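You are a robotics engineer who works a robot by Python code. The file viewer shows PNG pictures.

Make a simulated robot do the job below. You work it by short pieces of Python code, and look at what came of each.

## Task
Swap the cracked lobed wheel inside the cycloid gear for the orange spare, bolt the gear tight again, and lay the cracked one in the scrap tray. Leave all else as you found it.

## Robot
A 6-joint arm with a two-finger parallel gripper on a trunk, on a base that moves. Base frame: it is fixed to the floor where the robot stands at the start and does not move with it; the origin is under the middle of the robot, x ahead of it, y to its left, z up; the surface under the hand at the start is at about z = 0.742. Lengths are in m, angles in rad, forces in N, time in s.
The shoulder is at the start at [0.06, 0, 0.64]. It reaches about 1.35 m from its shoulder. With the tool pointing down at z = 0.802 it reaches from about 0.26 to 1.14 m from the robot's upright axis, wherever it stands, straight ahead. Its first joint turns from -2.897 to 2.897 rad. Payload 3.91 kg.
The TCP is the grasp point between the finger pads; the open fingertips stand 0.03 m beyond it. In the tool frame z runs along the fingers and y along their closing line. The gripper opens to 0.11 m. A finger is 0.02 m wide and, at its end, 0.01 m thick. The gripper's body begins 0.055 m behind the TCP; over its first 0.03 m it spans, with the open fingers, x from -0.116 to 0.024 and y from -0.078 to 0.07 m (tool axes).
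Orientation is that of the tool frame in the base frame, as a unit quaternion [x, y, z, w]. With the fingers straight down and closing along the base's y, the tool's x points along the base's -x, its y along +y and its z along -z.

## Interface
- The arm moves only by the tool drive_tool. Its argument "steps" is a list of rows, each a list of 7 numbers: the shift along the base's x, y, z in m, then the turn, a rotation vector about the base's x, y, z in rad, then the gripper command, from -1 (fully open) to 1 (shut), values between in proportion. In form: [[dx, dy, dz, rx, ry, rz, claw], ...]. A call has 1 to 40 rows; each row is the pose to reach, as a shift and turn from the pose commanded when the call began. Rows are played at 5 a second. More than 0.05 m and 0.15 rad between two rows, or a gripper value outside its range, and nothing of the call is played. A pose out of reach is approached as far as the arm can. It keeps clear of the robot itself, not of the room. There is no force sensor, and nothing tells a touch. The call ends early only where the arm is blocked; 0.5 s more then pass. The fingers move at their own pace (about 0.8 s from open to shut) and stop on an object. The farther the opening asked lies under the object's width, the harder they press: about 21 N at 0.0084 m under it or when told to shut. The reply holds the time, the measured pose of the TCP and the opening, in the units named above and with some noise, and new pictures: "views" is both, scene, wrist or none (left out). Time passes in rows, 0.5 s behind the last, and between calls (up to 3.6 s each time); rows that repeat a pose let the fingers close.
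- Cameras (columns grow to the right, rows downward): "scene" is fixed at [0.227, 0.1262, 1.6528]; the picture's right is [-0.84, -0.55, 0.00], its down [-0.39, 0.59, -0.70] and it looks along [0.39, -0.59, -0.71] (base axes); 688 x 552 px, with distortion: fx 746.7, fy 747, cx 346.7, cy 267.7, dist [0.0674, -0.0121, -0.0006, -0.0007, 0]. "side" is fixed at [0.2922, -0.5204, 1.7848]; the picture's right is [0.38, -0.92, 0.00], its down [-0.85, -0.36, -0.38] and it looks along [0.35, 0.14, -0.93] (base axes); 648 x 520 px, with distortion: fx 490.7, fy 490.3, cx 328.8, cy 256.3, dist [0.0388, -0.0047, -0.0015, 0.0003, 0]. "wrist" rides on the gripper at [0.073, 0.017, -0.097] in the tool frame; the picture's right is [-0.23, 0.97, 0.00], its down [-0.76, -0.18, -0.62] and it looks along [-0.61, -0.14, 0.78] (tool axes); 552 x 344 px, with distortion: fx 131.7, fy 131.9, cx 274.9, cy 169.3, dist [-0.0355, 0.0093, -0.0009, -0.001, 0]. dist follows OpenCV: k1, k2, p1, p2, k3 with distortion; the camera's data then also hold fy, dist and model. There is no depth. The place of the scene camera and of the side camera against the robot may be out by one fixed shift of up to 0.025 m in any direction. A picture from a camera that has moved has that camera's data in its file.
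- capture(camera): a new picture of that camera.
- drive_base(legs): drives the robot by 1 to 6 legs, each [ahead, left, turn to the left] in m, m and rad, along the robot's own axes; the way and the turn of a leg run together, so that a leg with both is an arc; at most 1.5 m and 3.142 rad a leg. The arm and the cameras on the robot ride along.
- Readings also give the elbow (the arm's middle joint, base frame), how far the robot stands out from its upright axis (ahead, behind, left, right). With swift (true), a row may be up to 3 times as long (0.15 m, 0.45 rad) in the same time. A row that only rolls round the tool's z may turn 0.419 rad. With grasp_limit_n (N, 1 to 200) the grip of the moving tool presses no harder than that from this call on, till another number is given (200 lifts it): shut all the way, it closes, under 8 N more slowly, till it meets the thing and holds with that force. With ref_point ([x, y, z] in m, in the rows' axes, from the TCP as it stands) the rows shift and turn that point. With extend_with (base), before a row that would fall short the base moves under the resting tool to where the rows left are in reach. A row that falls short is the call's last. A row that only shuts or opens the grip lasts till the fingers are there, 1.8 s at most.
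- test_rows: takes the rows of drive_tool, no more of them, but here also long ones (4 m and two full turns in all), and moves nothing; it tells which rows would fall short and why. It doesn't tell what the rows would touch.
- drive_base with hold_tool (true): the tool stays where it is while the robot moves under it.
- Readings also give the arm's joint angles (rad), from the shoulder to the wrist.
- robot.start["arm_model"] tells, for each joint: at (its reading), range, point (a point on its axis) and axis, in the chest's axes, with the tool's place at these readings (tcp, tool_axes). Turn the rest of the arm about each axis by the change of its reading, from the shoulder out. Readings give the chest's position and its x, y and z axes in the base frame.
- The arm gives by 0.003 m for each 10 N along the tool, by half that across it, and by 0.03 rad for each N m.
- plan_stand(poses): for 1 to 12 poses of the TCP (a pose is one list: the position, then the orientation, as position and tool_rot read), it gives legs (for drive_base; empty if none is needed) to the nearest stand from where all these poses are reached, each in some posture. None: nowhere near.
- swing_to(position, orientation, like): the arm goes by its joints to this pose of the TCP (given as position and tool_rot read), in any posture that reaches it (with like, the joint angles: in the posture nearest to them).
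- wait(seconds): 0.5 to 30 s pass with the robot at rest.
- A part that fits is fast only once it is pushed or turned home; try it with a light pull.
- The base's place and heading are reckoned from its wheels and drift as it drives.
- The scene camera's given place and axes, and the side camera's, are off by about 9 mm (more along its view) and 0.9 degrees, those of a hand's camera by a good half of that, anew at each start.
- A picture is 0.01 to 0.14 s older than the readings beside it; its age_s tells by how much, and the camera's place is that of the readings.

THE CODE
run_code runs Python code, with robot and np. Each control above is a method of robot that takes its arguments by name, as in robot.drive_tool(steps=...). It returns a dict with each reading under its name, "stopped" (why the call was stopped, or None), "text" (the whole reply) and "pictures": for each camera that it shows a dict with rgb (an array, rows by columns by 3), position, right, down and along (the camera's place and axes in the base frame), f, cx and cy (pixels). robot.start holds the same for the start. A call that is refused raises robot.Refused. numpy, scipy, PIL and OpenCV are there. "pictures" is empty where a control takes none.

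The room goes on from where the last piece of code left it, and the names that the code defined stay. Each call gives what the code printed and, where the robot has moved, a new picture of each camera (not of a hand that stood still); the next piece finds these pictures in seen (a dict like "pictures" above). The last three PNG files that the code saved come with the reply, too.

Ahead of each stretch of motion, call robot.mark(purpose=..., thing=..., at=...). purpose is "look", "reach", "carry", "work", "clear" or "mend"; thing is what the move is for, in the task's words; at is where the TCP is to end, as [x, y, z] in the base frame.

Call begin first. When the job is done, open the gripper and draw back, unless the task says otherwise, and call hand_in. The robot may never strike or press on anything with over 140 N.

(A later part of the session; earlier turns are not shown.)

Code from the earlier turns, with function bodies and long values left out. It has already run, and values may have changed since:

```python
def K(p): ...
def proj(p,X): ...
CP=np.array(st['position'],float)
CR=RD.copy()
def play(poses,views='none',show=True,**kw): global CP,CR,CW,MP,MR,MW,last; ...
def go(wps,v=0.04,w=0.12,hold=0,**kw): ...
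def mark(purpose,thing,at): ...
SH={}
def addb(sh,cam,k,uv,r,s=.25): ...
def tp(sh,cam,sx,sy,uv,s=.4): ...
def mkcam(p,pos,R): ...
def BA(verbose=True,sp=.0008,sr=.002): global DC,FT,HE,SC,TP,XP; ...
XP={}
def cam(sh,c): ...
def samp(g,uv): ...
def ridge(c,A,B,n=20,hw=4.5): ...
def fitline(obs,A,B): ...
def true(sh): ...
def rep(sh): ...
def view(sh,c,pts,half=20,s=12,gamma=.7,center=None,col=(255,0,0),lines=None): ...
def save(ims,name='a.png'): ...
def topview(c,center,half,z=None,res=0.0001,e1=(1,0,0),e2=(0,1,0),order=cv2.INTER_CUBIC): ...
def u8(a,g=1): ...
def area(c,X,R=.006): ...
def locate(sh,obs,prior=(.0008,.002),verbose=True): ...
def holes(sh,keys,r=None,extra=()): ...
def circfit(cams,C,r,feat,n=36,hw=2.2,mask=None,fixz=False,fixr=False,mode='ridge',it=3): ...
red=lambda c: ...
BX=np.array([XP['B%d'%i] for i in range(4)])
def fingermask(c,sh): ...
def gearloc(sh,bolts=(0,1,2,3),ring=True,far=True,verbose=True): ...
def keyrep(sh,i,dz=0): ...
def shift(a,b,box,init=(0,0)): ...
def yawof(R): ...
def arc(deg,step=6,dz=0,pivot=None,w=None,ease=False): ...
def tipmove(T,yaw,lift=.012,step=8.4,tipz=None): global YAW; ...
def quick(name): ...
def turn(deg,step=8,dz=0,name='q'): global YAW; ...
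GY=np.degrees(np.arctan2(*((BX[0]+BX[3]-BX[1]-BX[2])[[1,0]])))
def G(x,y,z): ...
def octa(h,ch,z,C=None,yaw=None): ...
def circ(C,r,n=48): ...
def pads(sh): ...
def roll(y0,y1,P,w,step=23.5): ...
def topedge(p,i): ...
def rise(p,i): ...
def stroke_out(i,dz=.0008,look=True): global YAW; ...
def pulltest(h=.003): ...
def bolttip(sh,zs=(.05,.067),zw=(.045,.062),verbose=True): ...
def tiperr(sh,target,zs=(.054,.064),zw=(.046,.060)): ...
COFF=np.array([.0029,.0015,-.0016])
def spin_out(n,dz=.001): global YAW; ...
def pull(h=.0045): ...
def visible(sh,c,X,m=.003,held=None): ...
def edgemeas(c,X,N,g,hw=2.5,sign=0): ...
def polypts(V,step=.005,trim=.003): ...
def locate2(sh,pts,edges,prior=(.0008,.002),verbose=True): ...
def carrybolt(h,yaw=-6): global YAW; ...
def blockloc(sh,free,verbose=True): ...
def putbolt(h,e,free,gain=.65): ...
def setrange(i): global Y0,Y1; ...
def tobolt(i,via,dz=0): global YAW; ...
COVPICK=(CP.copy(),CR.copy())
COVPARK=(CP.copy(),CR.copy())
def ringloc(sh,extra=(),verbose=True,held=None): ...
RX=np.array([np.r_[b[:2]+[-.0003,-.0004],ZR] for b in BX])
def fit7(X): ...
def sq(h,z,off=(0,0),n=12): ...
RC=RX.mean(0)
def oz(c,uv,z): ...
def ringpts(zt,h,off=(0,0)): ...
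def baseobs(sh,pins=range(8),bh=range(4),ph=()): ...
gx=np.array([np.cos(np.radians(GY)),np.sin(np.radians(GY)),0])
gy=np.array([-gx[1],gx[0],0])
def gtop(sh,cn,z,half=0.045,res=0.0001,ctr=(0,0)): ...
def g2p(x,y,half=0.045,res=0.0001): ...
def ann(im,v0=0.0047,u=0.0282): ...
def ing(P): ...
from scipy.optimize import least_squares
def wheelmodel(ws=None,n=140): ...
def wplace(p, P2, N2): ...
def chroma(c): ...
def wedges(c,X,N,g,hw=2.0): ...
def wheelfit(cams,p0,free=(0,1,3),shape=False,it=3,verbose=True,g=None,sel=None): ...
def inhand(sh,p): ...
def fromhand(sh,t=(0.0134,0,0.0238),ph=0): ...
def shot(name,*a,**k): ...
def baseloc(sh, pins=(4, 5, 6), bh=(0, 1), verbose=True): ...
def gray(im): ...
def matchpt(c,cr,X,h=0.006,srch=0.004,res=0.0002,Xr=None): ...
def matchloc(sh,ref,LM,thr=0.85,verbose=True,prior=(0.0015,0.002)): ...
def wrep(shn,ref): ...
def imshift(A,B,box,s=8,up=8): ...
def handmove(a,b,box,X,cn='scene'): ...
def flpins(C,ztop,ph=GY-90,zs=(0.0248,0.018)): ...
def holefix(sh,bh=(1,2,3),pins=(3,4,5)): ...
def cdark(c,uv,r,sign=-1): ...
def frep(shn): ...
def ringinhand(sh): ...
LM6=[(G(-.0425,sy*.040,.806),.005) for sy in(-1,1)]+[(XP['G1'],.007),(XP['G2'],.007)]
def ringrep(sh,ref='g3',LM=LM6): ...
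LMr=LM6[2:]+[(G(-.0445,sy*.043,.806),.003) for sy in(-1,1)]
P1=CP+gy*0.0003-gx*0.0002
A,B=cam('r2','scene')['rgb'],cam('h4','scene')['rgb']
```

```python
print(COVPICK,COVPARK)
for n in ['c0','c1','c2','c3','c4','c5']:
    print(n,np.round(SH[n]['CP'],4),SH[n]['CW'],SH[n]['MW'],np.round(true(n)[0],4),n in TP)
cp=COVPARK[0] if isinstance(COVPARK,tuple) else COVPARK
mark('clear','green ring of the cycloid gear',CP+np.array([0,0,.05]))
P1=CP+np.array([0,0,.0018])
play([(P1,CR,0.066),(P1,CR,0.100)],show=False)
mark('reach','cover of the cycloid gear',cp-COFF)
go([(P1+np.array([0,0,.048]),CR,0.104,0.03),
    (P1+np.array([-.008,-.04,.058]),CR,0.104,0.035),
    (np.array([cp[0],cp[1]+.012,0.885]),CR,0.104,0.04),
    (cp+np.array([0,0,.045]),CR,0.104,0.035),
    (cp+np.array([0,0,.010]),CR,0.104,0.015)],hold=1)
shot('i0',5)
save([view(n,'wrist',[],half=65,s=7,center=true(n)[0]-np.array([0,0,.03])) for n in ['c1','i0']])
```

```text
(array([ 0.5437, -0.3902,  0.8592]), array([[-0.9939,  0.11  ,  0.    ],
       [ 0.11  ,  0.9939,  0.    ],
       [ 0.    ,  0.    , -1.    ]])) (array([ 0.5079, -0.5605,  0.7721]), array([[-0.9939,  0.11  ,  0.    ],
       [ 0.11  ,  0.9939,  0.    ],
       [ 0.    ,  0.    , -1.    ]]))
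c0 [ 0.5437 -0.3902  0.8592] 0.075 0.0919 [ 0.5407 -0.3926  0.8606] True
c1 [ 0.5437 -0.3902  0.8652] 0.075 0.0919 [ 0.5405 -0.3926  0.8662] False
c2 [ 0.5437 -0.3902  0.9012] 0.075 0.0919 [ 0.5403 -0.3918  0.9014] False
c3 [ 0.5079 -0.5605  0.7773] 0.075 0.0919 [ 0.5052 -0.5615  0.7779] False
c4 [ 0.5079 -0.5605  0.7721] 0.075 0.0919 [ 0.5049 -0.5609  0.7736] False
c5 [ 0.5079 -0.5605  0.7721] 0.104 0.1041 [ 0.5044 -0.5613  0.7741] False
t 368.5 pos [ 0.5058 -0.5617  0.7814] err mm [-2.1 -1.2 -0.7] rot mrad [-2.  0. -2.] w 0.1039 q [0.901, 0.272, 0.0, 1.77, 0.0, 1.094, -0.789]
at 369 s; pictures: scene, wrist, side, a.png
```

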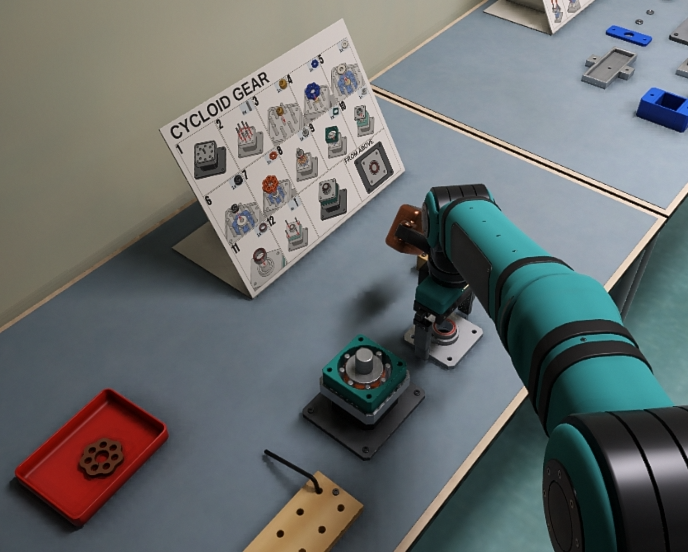

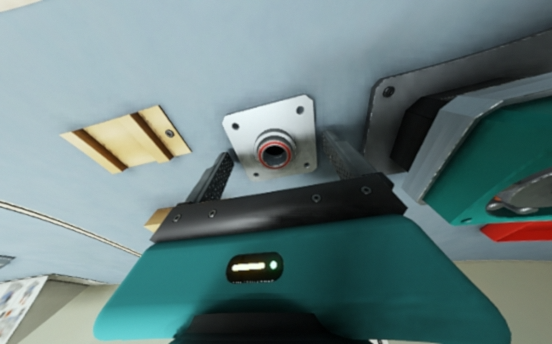

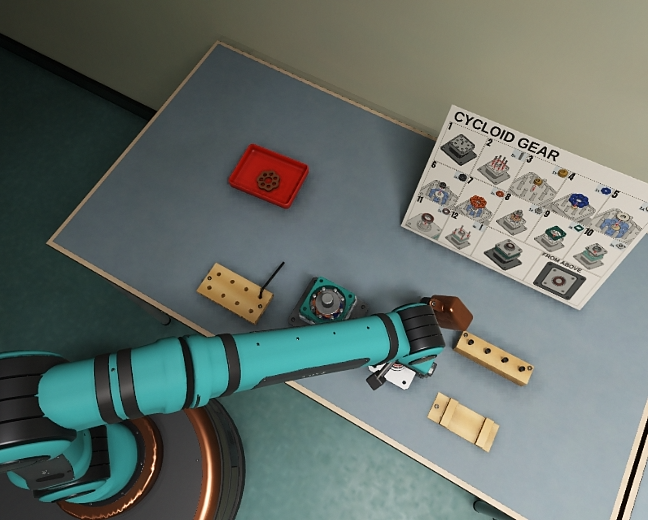

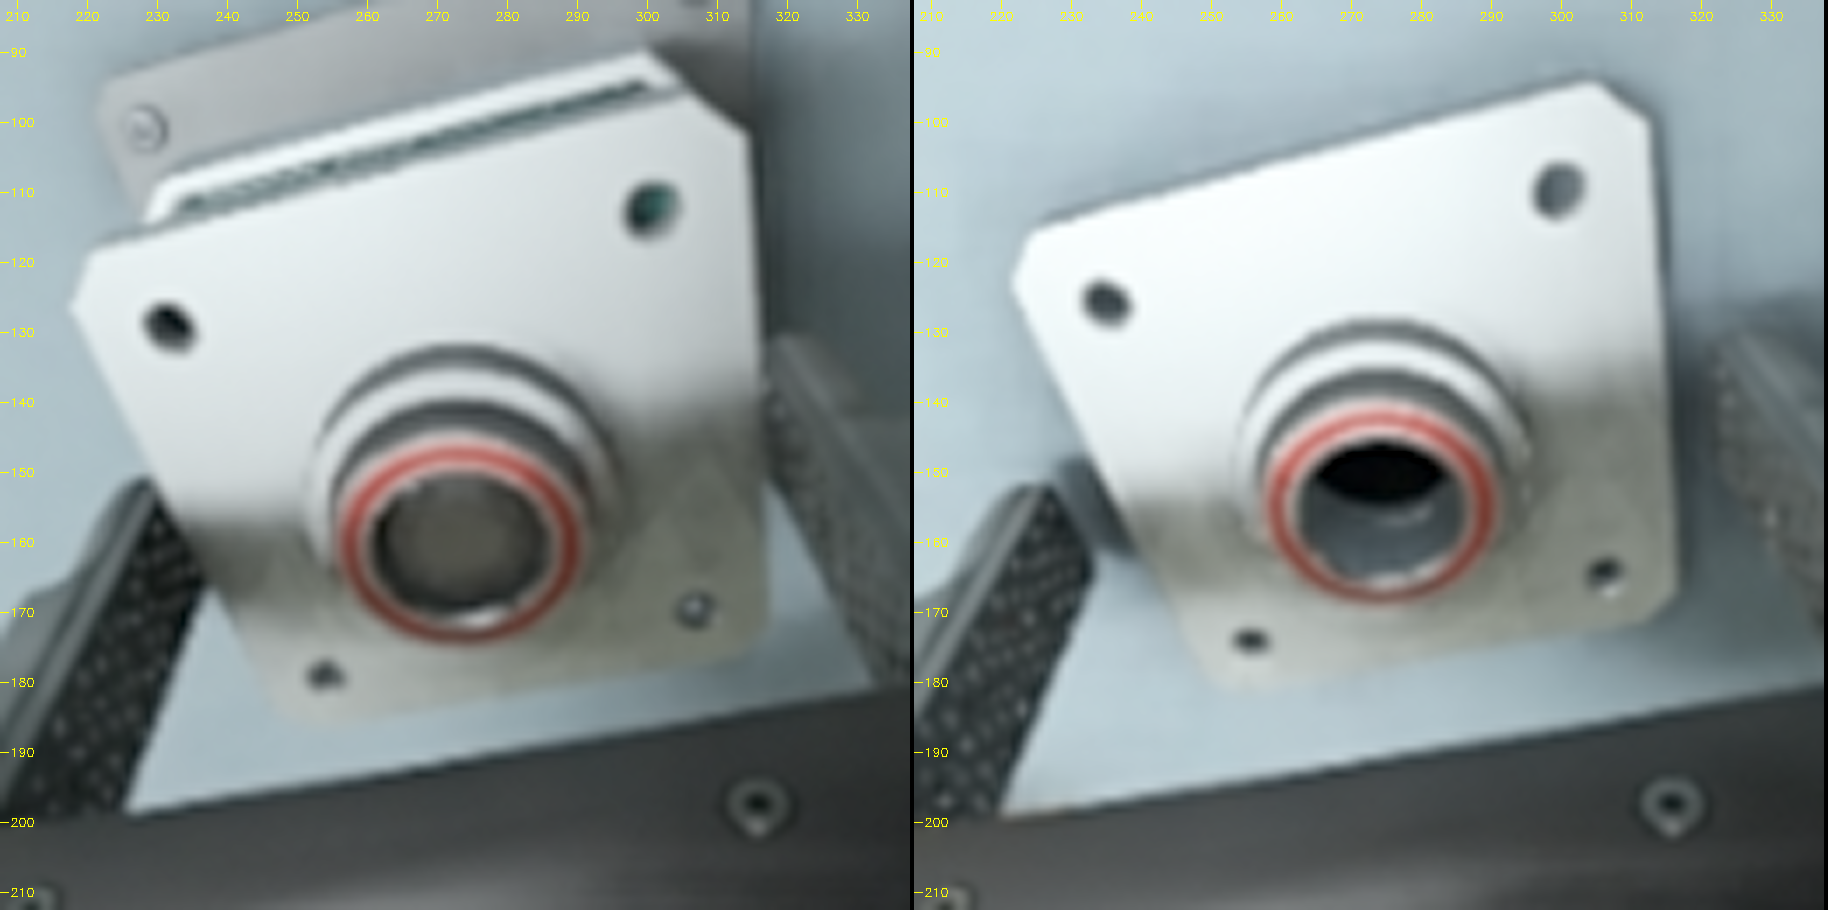

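```python
def plateinhand(sh,z0,x0=(0,0),rad=0.0046):
    c=cam(sh,'wrist'); P,R=true(sh)
    H=np.array([[-ing(BX[i])[0],ing(BX[i])[1]] for i in range(4)]); x=np.array([x0[0],x0[1],z0,0.])
    def pts(x):
        cs,sn=np.cos(x[3]),np.sin(x[3]); Q=np.c_[H[:,0]*cs-H[:,1]*sn+x[0],H[:,0]*sn+H[:,1]*cs+x[1],np.full(4,x[2])]
        return Q@R.T+P
    for it in range(3):
        X=pts(x); uv=[cdark(c,np.ravel(proj(c,X[i])),rad*c['f']/np.linalg.norm(X[i]-c['position'])*(1.1 if i in(1,2) else 1.0)) for i in range(4)]
        s=least_squares(lambda v:(np.reshape(proj(c,pts(v)),(-1,2))-np.array(uv)).ravel(),x,x_scale=1e-3,loss='soft_l1',f_scale=.2); x=s.x
    return x,pts(x),np.round(s.fun,2)
for n,z in [('c0',.023),('c1',.023),('c2',.023),('c4',.023),('c5',.025),('i0',.032)]:
    x,Xr,res=plateinhand(n,z); print(n,np.round(x*1e3,2),res,np.round(Xr.mean(0),4))
```

```text
c0 [ 0.61 -0.3  22.7  -0.01] [ 0.03  0.05 -0.11 -0.07  0.04  0.19  0.04 -0.21] [ 0.54   -0.3926  0.8379]
c1 [ 0.67 -0.24 22.59 -0.16] [ 0.05  0.09 -0.1  -0.06  0.06  0.15 -0.01 -0.29] [ 0.5398 -0.3924  0.8436]
c2 [ 0.61 -0.38 21.96  0.01] [-0.02 -0.02 -0.18 -0.03  0.06  0.46  0.11 -0.67] [ 0.5396 -0.3918  0.8794]
c4 [ 0.65 -0.16 22.6   0.26] [ 0.01  0.12 -0.04 -0.05  0.04  0.09 -0.02 -0.21] [ 0.5044 -0.5608  0.751 ]
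c5 [ 0.26  0.34 23.11  0.35] [ 0.14  0.23 -0.06 -0.1   0.05  0.07 -0.12 -0.14] [ 0.5042 -0.5607  0.7509]
i0 [ 0.33  0.52 33.03 -5.28] [ 0.06 -0.08  0.01 -0.08 -0.15 -0.    0.09  0.3 ] [ 0.5044 -0.5618  0.7509]
at 369 s; pictures: none, as the robot has not moved
```

```python
P1=CP+CR@np.array([0.0,0.0005,0.0098])
go([(P1,CR,0.100)],v=0.006,hold=0,show=False)
play([(P1,CR,0.075),(P1,CR,0.075)])
shot('i1',3)
x,Xr,res=plateinhand('i1',.023); print(np.round(x*1e3,2),res)
if abs(MW-0.0919)<0.002 and abs(x[2]-.023)<.002:
    mark('carry','cover of the cycloid gear',COVPICK[0]-COFF)
    A=COVPICK[0]+np.array([0,-0.0003,.0335])
    go([(P1+np.array([0,0,.03]),CR,0.075,0.02),
        (P1+np.array([0.002,0.012,.118]),CR,0.075,0.04),
        (np.array([A[0]-.012,A[1]-.06,0.906]),CR,0.075,0.04),
        (A+np.array([0,-.002,.009]),CR,0.075,0.025),
        (A,CR,0.075,0.005)],hold=1)
    shot('i2',6)
    x,Xr,res=plateinhand('i2',.023); print(np.round(x*1e3,2),res)
    save([view('i2','scene',[],half=50,s=9,center=G(0,0,.85)),view('i2','wrist',list(Xr)+[XP['G1'],XP['G2']]+list(RX),half=65,s=7,center=G(0,0,.85))])
```

```text
t 370.1 pos [ 0.5063 -0.5614  0.7745] err mm [-1.7 -1.4  2.2] rot mrad [-2.  0. -2.] w 0.0919 q [0.899, 0.279, 0.0, 1.777, -0.002, 1.082, -0.787]
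[ 0.81 -0.14 23.87 -4.22] [ 0.14  0.01 -0.05 -0.11 -0.04  0.05 -0.    0.04]
t 372.9 pos [ 0.5417 -0.3918  0.8952] err mm [-2.  -1.3  2.5] rot mrad [-2.  0. -2.] w 0.0919 q [0.684, 0.063, 0.0, 1.822, 0.0, 1.253, -0.572]
[ 0.91 -0.18 22.7  -7.01] [ 0.14  0.04 -0.28 -0.06  0.11  0.23 -0.04 -0.36]
at 373 s; pictures: scene, wrist, side, a.png
```

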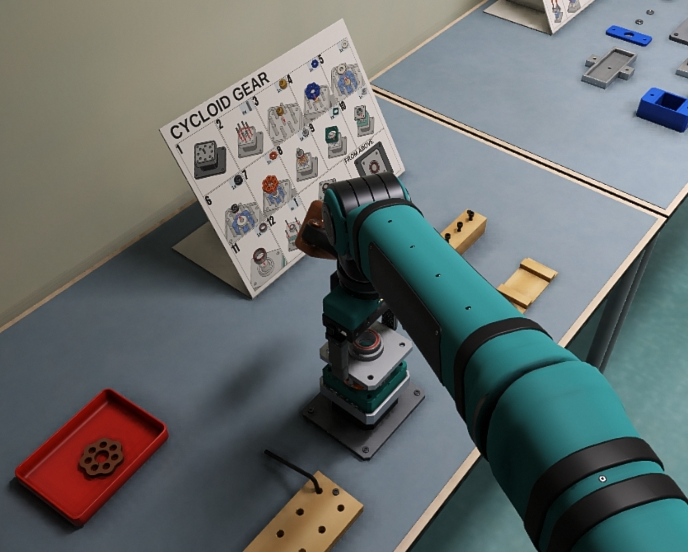

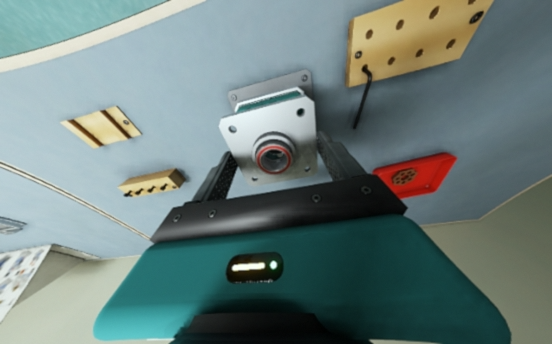

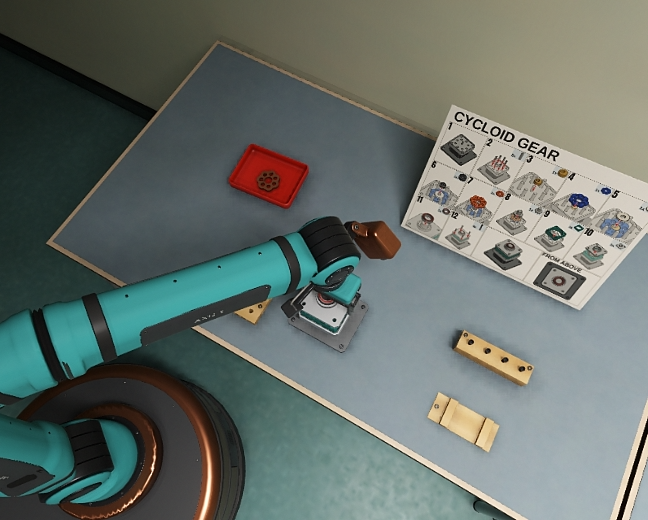

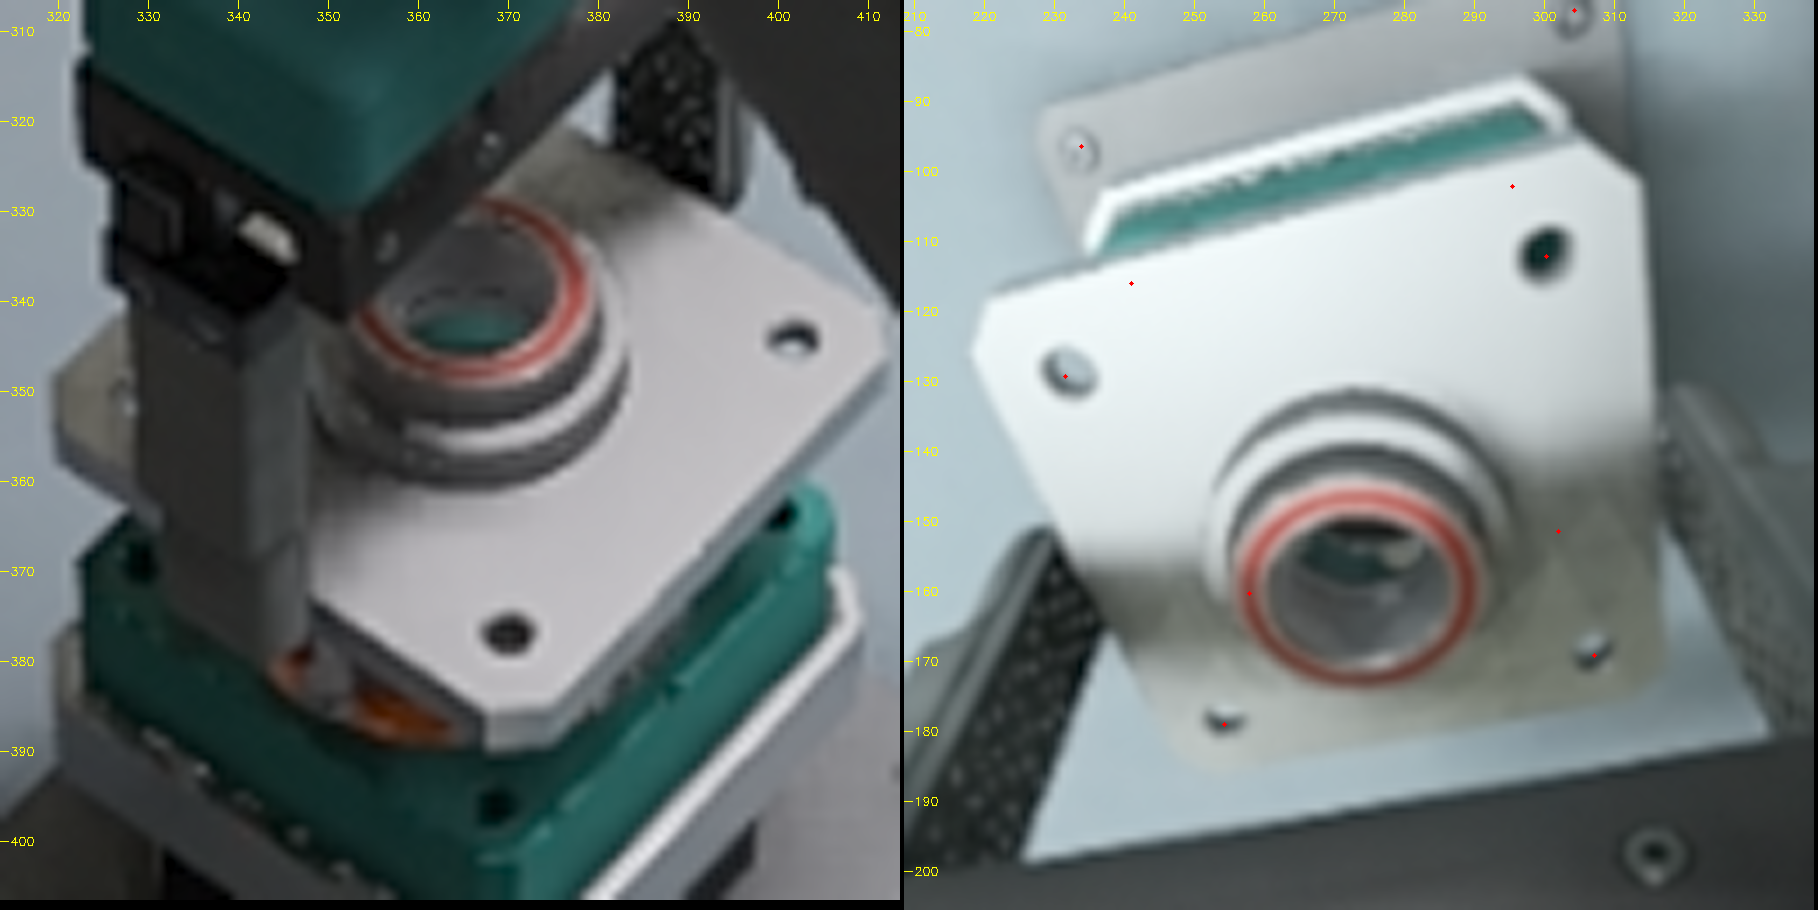

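```python
CIH=np.array([0.00075,-0.00018,0.0238]); 
def covrep(sh,ref,LM,thr=0.8):
    matchloc(sh,ref,LM,thr=thr); P,R=true(sh); C=P+R@CIH
    yaw=np.arctan2(-R[1,0],-R[0,0])-np.radians(GY)+0.003
    print(sh,'cover',np.round(ing(C)*1e3,2),'yaw',round(yaw*1e3,1),'tilt',np.round(R[:2,2]*1e3,1),'cmd-true',np.round((SH[sh]['CP']-P)*1e3,1),'cmd-MP',np.round((SH[sh]['CP']-SH[sh]['MP'])*1e3,1))
    c=cam(sh,'scene'); out=[]
    for i in (1,2):
        X=np.r_[BX[i][:2]+(C-G(0,0,0))[:2],C[2]]
        out.append(np.round((ing(oz(c,cdark(c,np.ravel(proj(c,X)),3.4),C[2]))-ing(BX[i]))[:2]*1e3,2))
    print('  scene',out)
LMc=[(G(-.0445,sy*.042,.806),.0035) for sy in(-1,1)]+[(XP['G1'],.007),(XP['G2'],.007)]
for ref in ['f0','f3','g2']: covrep('i2',ref,LMc)
covrep('c2','f0',LMc); covrep('c0','f2',LMc)
# shaft centre now, from the scene picture i0 against f0
c=cam('i0','scene'); cr=cam('f6','scene')
Y,s=matchpt(c,cr,G(0,0,.8565),.014,srch=.003); print(np.round(ing(Y)*1e3,2),s)
for n in ['c3','c4','c5']:
    Y,s=matchpt(c,cam(n,'scene'),G(0,0,.8565),.014,srch=.003); print(n,np.round(ing(Y)*1e3,2),s)
    Y,s=matchpt(c,cam(n,'scene'),RX[2],.007,srch=.003); print(n,np.round((ing(Y)-ing(RX[2]))*1e3,2),s)
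```

```text
locate [-1.2  0.5 -0.2 -0.4 -0.3 -0.7] res [[0.0, -0.3], [0.0, 0.0], [-0.1, 0.1], [0.0, 0.1]]
[0.98, 0.99, 0.92, 0.96]
i2 cover [ -0.98  -0.76 871.71] yaw 0.9 tilt [-1.5 -1.1] cmd-true [ 3.6  2.4 -2.8] cmd-MP [ 2.   1.3 -2.5]
  scene [array([-0.37, -1.79]), array([-0.87, -1.16])]
locate [-1.1  0.5 -0.3  0.   0.5 -1.1] res [[-0.1, -0.1], [0.1, 0.1], [0.0, -0.1], [-0.1, -0.0]]
[0.99, 0.99, 0.96, 0.95]
i2 cover [ -0.9   -0.81 871.55] yaw 0.5 tilt [-2.3 -0.7] cmd-true [ 3.5  2.5 -2.7] cmd-MP [ 2.   1.3 -2.5]
  scene [array([-0.3, -1.9]), array([-0.8 , -1.25])]
locate [-1.   0.  -0.5  0.7  0.3 -0.1] res [[0.1, 0.2], [-0.3, -0.1], [-0.1, -0.2], [0.3, 0.1]]
[0.99, 0.94, 0.93, 0.96]
i2 cover [ -0.78  -1.19 871.36] yaw 1.6 tilt [-2.1  0. ] cmd-true [ 3.4  2.9 -2.5] cmd-MP [ 2.   1.3 -2.5]
  scene [array([-0.22, -2.03]), array([-0.72, -1.36])]
locate [-0.3  0.6  0.6  0.2 -0.7  0.7] res [[0.0, -0.1], [-0.1, -0.1], [-0.1, 0.3], [0.2, 0.0]]
[0.99, 0.99, 0.88, 0.97]
c2 cover [ -1.48   1.01 878.17] yaw 3.7 tilt [-5.3 -0.2] cmd-true [ 3.8  0.9 -0.8] cmd-MP [ 2.4  0.3 -1.3]
  scene [array([-0.19, -0.88]), array([-0.63, -0.31])]
locate [0.1 0.5 1.  0.1 0.3 0.6] res [[-0.2, 0.2], [0.2, -0.0], [0.3, -0.1], [-0.2, -0.0]]
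[0.86, 0.94, 0.91, 0.98]
c0 cover [ -0.28   0.24 837.81] yaw 4.0 tilt [-5.8 -2.1] cmd-true [ 2.7  1.8 -2.4] cmd-MP [1.4 0.8 0.1]
  scene [array([-0.22, -0.  ]), array([-0.46, -0.07])]
[  0.27  -0.62 856.5 ] 0.2617157995700836
c3 [  0.69   0.56 856.5 ] 0.9880173802375793
c3 [0.24 0.63 0.  ] 0.9917866587638855
Traceback (most recent call last):
  File "code129", line 18, in <module>
    Y,s=matchpt(c,cam(n,'scene'),G(0,0,.8565),.014,srch=.003); print(n,np.round(ing(Y)*1e3,2),s)
                  ~~~^^^^^^^^^^^
  File "code14", line 9, in cam
    q=dict(SC if c=='scene' else DC); q['rgb']=d[c]['rgb']
                                               ~^^^
KeyError: 'scene'
at 373 s; pictures: none, as the robot has not moved
```

```python
P1=CP+gx*0.0007+gy*0.0012+np.array([0,0,-.0045])
go([(P1,CR,0.075)],v=0.002,hold=0)
shot('i3',6)
covrep('i3','f0',LMc)
```

```text
t 373.9 pos [ 0.5425 -0.3899  0.8906] err mm [-2.1 -0.5  2.4] rot mrad [-2.  0. -2.] w 0.0919 q [0.681, 0.063, 0.0, 1.833, 0.0, 1.244, -0.567]
locate [-1.6 -1.6  0.2 -1.1 -0.7 -0. ] res [[0.1, -0.3], [-0.0, -0.1], [-0.3, 0.4], [0.1, 0.1]]
[0.99, 0.99, 0.91, 0.98]
i3 cover [ -0.9    1.88 865.78] yaw -1.7 tilt [-1.7  0. ] cmd-true [ 4.   1.  -1.4] cmd-MP [ 2.1  0.5 -2.4]
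  scene [array([-0.03,  0.49]), array([-0.48,  1.3 ])]
at 374 s; pictures: scene, wrist, side
```

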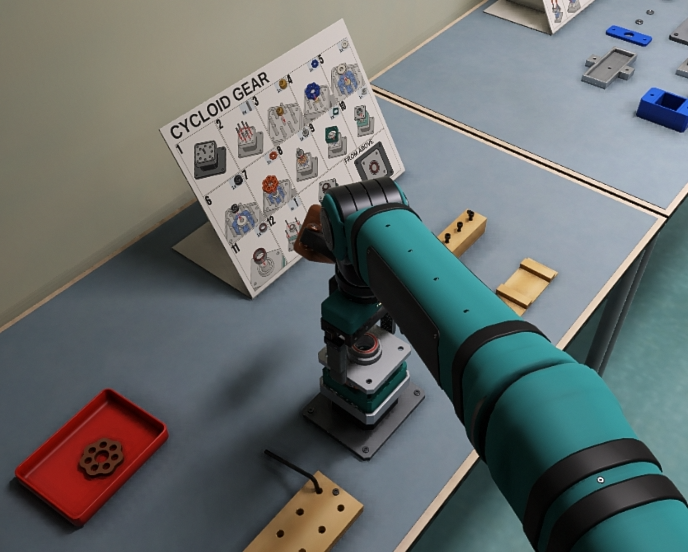

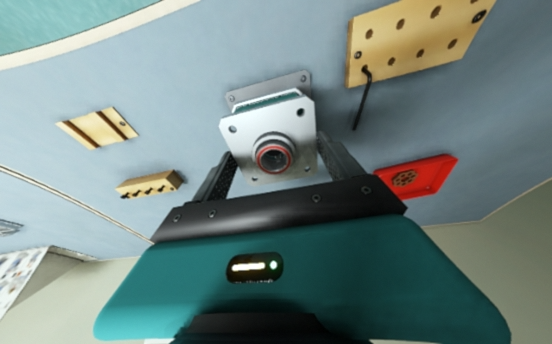

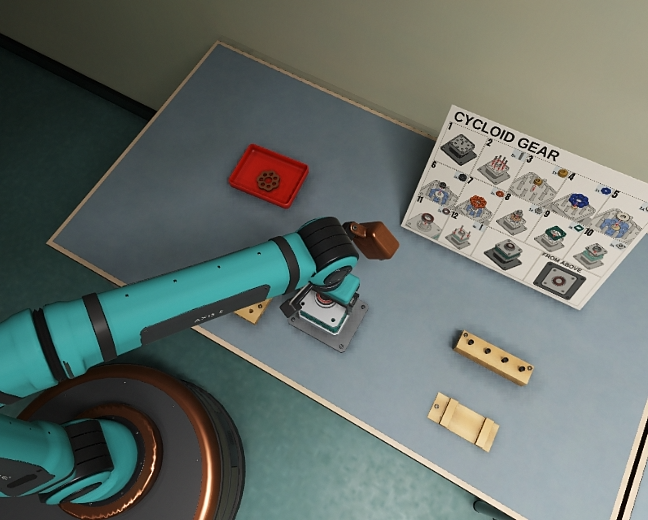

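```python
P1=CP+gx*0.0005-gy*0.0006
go([(P1+np.array([0,0,-.001]),CR,0.075,0.001),(P1+np.array([0,0,-.011]),CR,0.075,0.003)],hold=0)
shot('i4',6)
covrep('i4','f1',LMc)
print(imshift(cam('i2','wrist')['rgb'],cam('i4','wrist')['rgb'],(252,128,296,148),s=3))
save([view('i4','scene',[],half=50,s=9,center=G(0,0,.85)),view('i4','wrist',[XP['G1'],XP['G2']],half=65,s=7,center=G(0,0,.85))])
```

```text
t 375.5 pos [ 0.5434 -0.3899  0.8788] err mm [-1.6  0.2  1.6] rot mrad [-2.  0. -2.] w 0.0919 q [0.681, 0.07, 0.0, 1.848, 0.0, 1.223, -0.569]
locate [-0.3  0.1  1.  -0.2  0.1  1.1] res [[0.0, 0.1], [-0.0, -0.1], [-0.1, 0.1], [0.1, -0.1]]
[0.99, 0.99, 0.95, 0.98]
i4 cover [ -0.16   1.49 855.  ] yaw 1.2 tilt [-1.6  0.4] cmd-true [ 3.8  0.8 -1.6] cmd-MP [ 1.6 -0.2 -1.6]
  scene [array([0.24, 0.92]), array([-0.31,  1.45])]
(array([0., 0.]), 0.999)
at 376 s; pictures: scene, wrist, side, a.png
```

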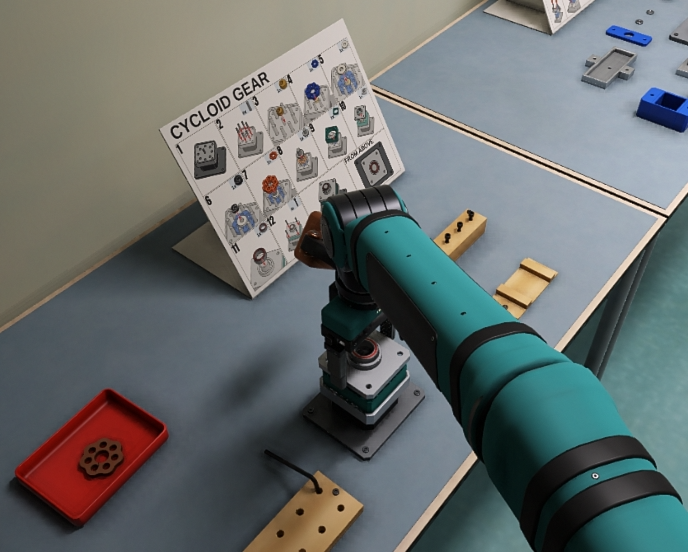

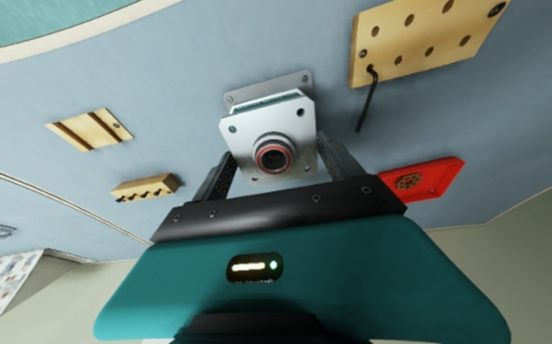

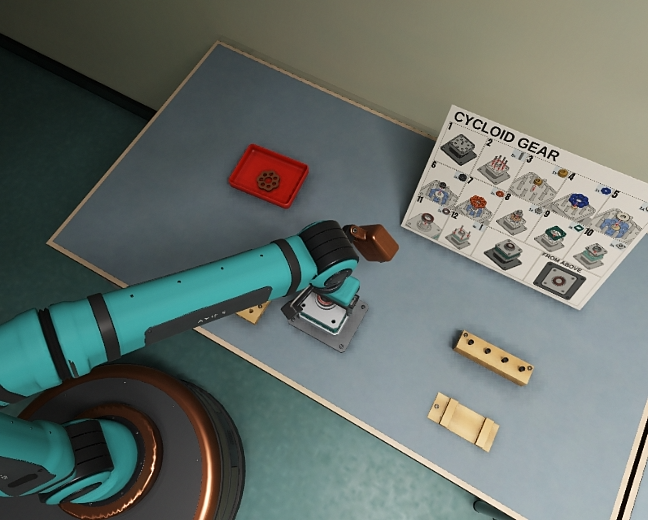

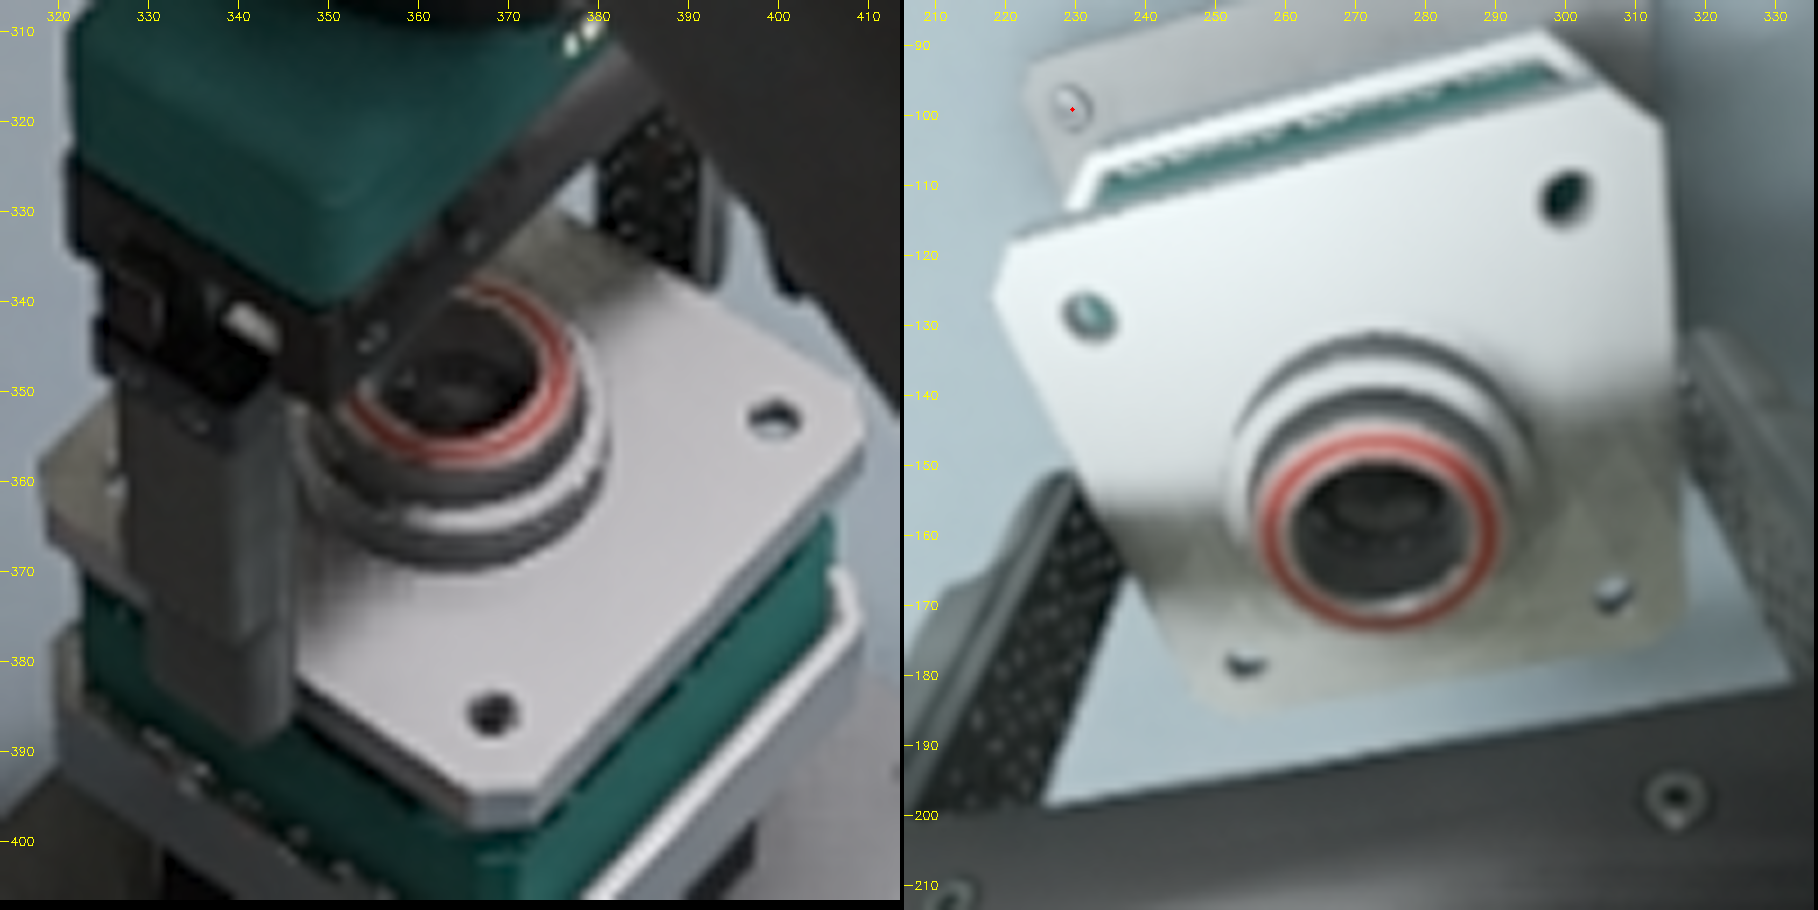

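```python
P1=CP+gx*0.0002-gy*0.0005
go([(P1+np.array([0,0,-.001]),CR,0.075,0.001),(P1+np.array([0,0,-.0035]),CR,0.075,0.0015),(P1+np.array([0,0,-.0105]),CR,0.075,0.003)],hold=0)
shot('i5',6)
covrep('i5','f2',LMc)
print(imshift(cam('i2','wrist')['rgb'],cam('i5','wrist')['rgb'],(252,128,296,148),s=3))
save([view('i5','scene',[],half=50,s=9,center=G(0,0,.85)),view('i5','wrist',[XP['G1'],XP['G2']],half=65,s=7,center=G(0,0,.85))])
```

```text
t 377.2 pos [ 0.5426 -0.3917  0.8692] err mm [-2.5 -1.1  2.5] rot mrad [-2.  0. -2.] w 0.0919 q [0.682, 0.075, 0.0, 1.859, 0.0, 1.208, -0.569]
locate [ 0.   0.  -0.3  0.8 -0.5 -0. ] res [[-0.0, -0.1], [-0.1, 0.0], [0.1, 0.1], [0.1, -0.0]]
[0.99, 0.99, 0.94, 0.98]
i5 cover [  0.34   0.29 845.09] yaw -0.0 tilt [-2.1  0.8] cmd-true [ 3.5  1.5 -2.2] cmd-MP [ 2.5  1.1 -2.5]
  scene [array([ 0.62, -0.02]), array([ 0.54, -0.16])]
(array([0., 0.]), 0.998)
at 377 s; pictures: scene, wrist, side, a.png
```

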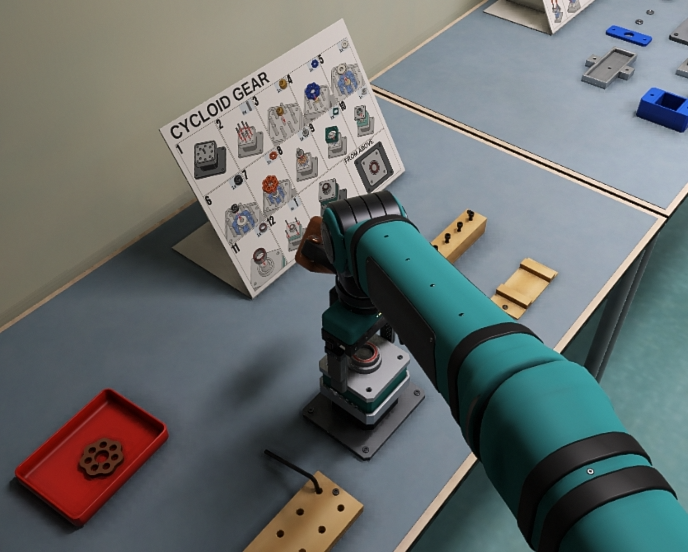

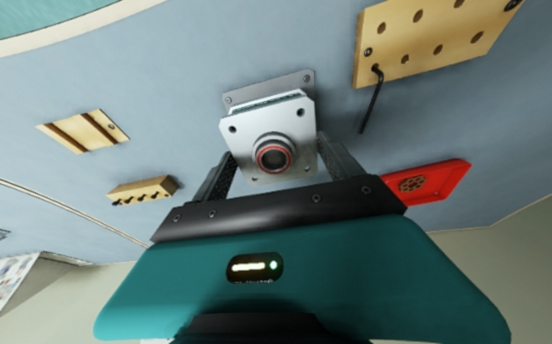

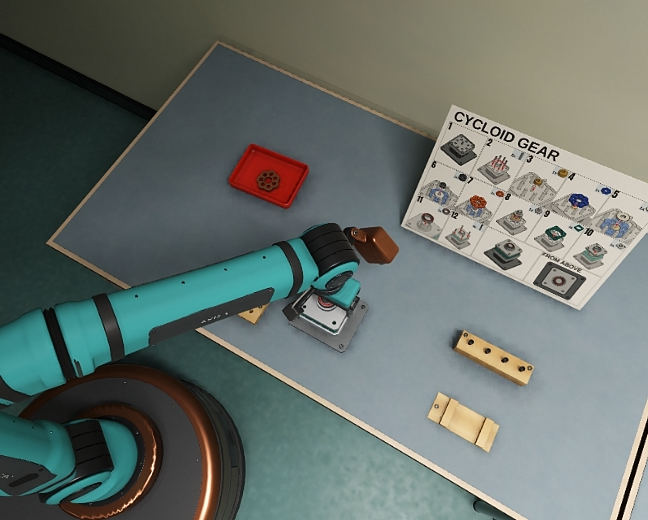

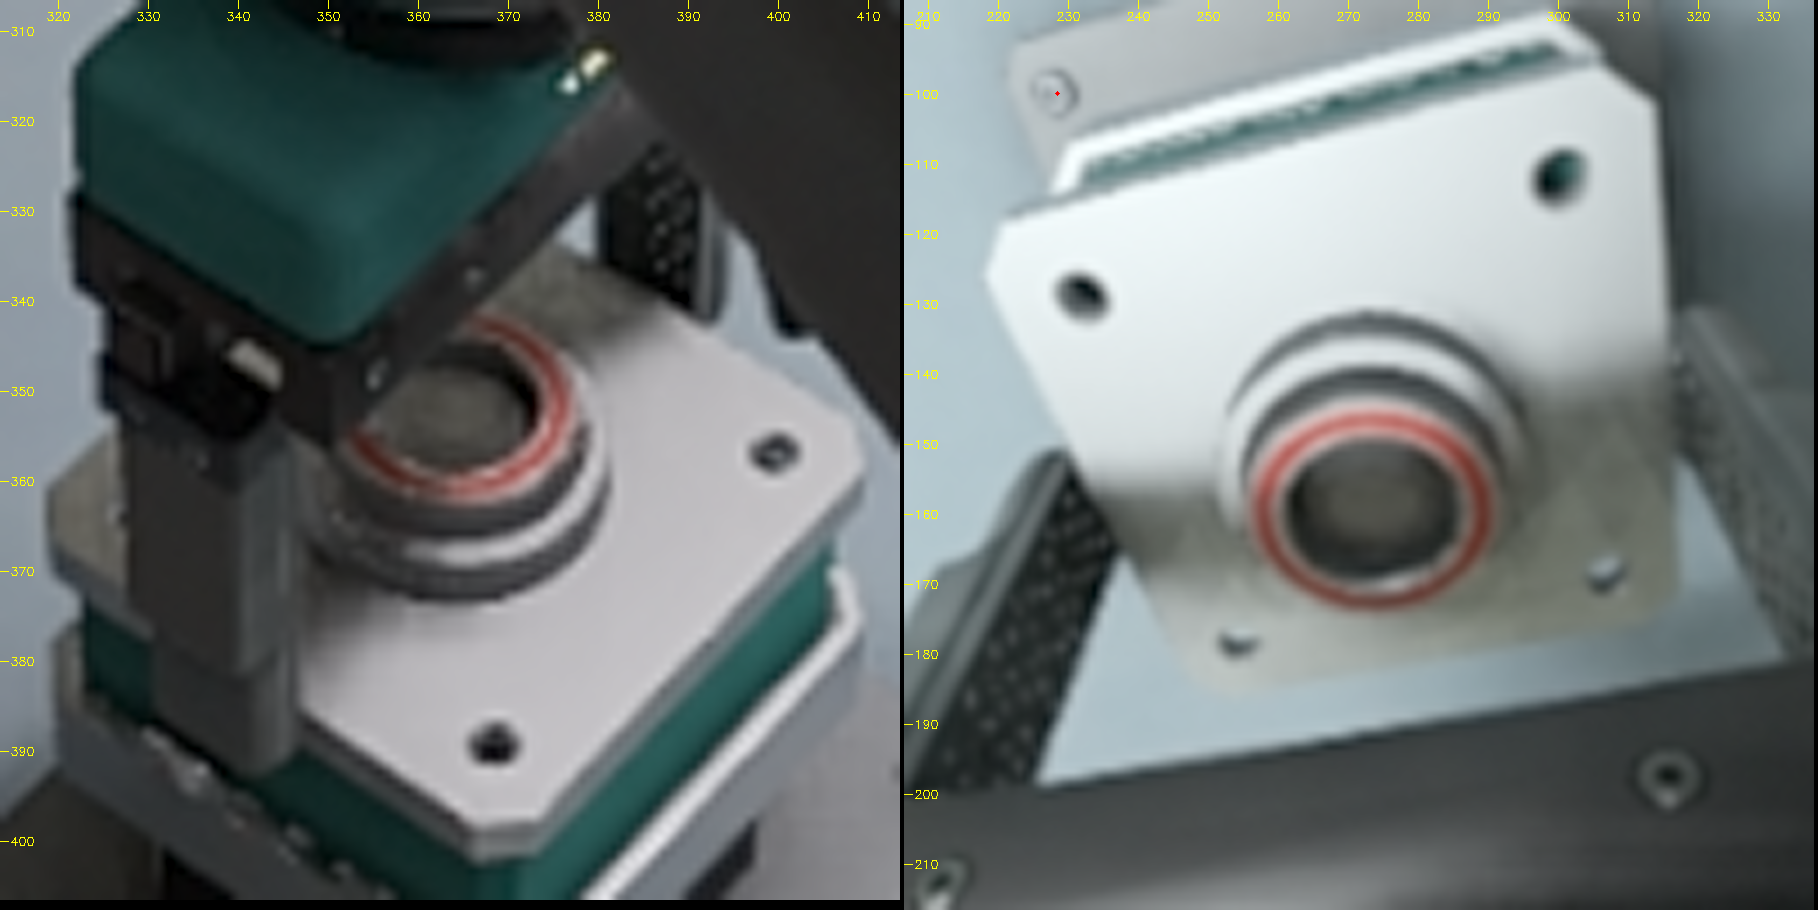

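```python
P1=CP-gx*0.0003+gy*0.0001
mark('work','cover of the cycloid gear',np.array([0.5407,-0.3926,0.8615]))
go([(P1+np.array([0,0,-.002]),CR,0.075,0.002),(P1+np.array([0,0,-.0096]),CR,0.075,0.002)],hold=0)
shot('i6',6)
covrep('i6','c0',LMc)
print(imshift(cam('i2','wrist')['rgb'],cam('i6','wrist')['rgb'],(252,128,296,148),s=3))
A,B=cam('c0','scene')['rgb'],cam('i6','scene')['rgb']
print(imshift(A,B,(360,386,378,405),s=4),imshift(A,B,(392,354,410,368),s=4),imshift(A,B,(352,356,378,372),s=4))
save([view('i6','scene',[],half=50,s=9,center=G(0,0,.83)),view('c0','scene',[],half=50,s=9,center=G(0,0,.83))])
```

```text
t 378.6 pos [ 0.5433 -0.3926  0.861 ] err mm [-1.5 -2.1  3.9] rot mrad [-2.  0. -2.] w 0.0919 q [0.682, 0.079, 0.0, 1.869, 0.0, 1.192, -0.569]
locate [-0.2 -0.1  1.4  0.4  0.3  0.4] res [[-0.0, 0.1], [-0.0, -0.0], [0.0, -0.0], [0.1, -0.0]]
[0.98, 1.0, 0.89, 0.98]
i6 cover [ -0.     0.52 838.61] yaw 0.5 tilt [-2.3 -0.1] cmd-true [ 3.5  1.4 -5.3] cmd-MP [ 1.5  2.1 -3.9]
  scene [array([-0.34,  0.87]), array([-0.62,  0.79])]
(array([0., 0.]), 0.999)
(array([-0.25 ,  0.125]), 0.997) (array([-0.25 ,  0.125]), 0.992) (array([-0.625,  0.125]), 0.98)
at 379 s; pictures: scene, wrist, side, a.png
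```

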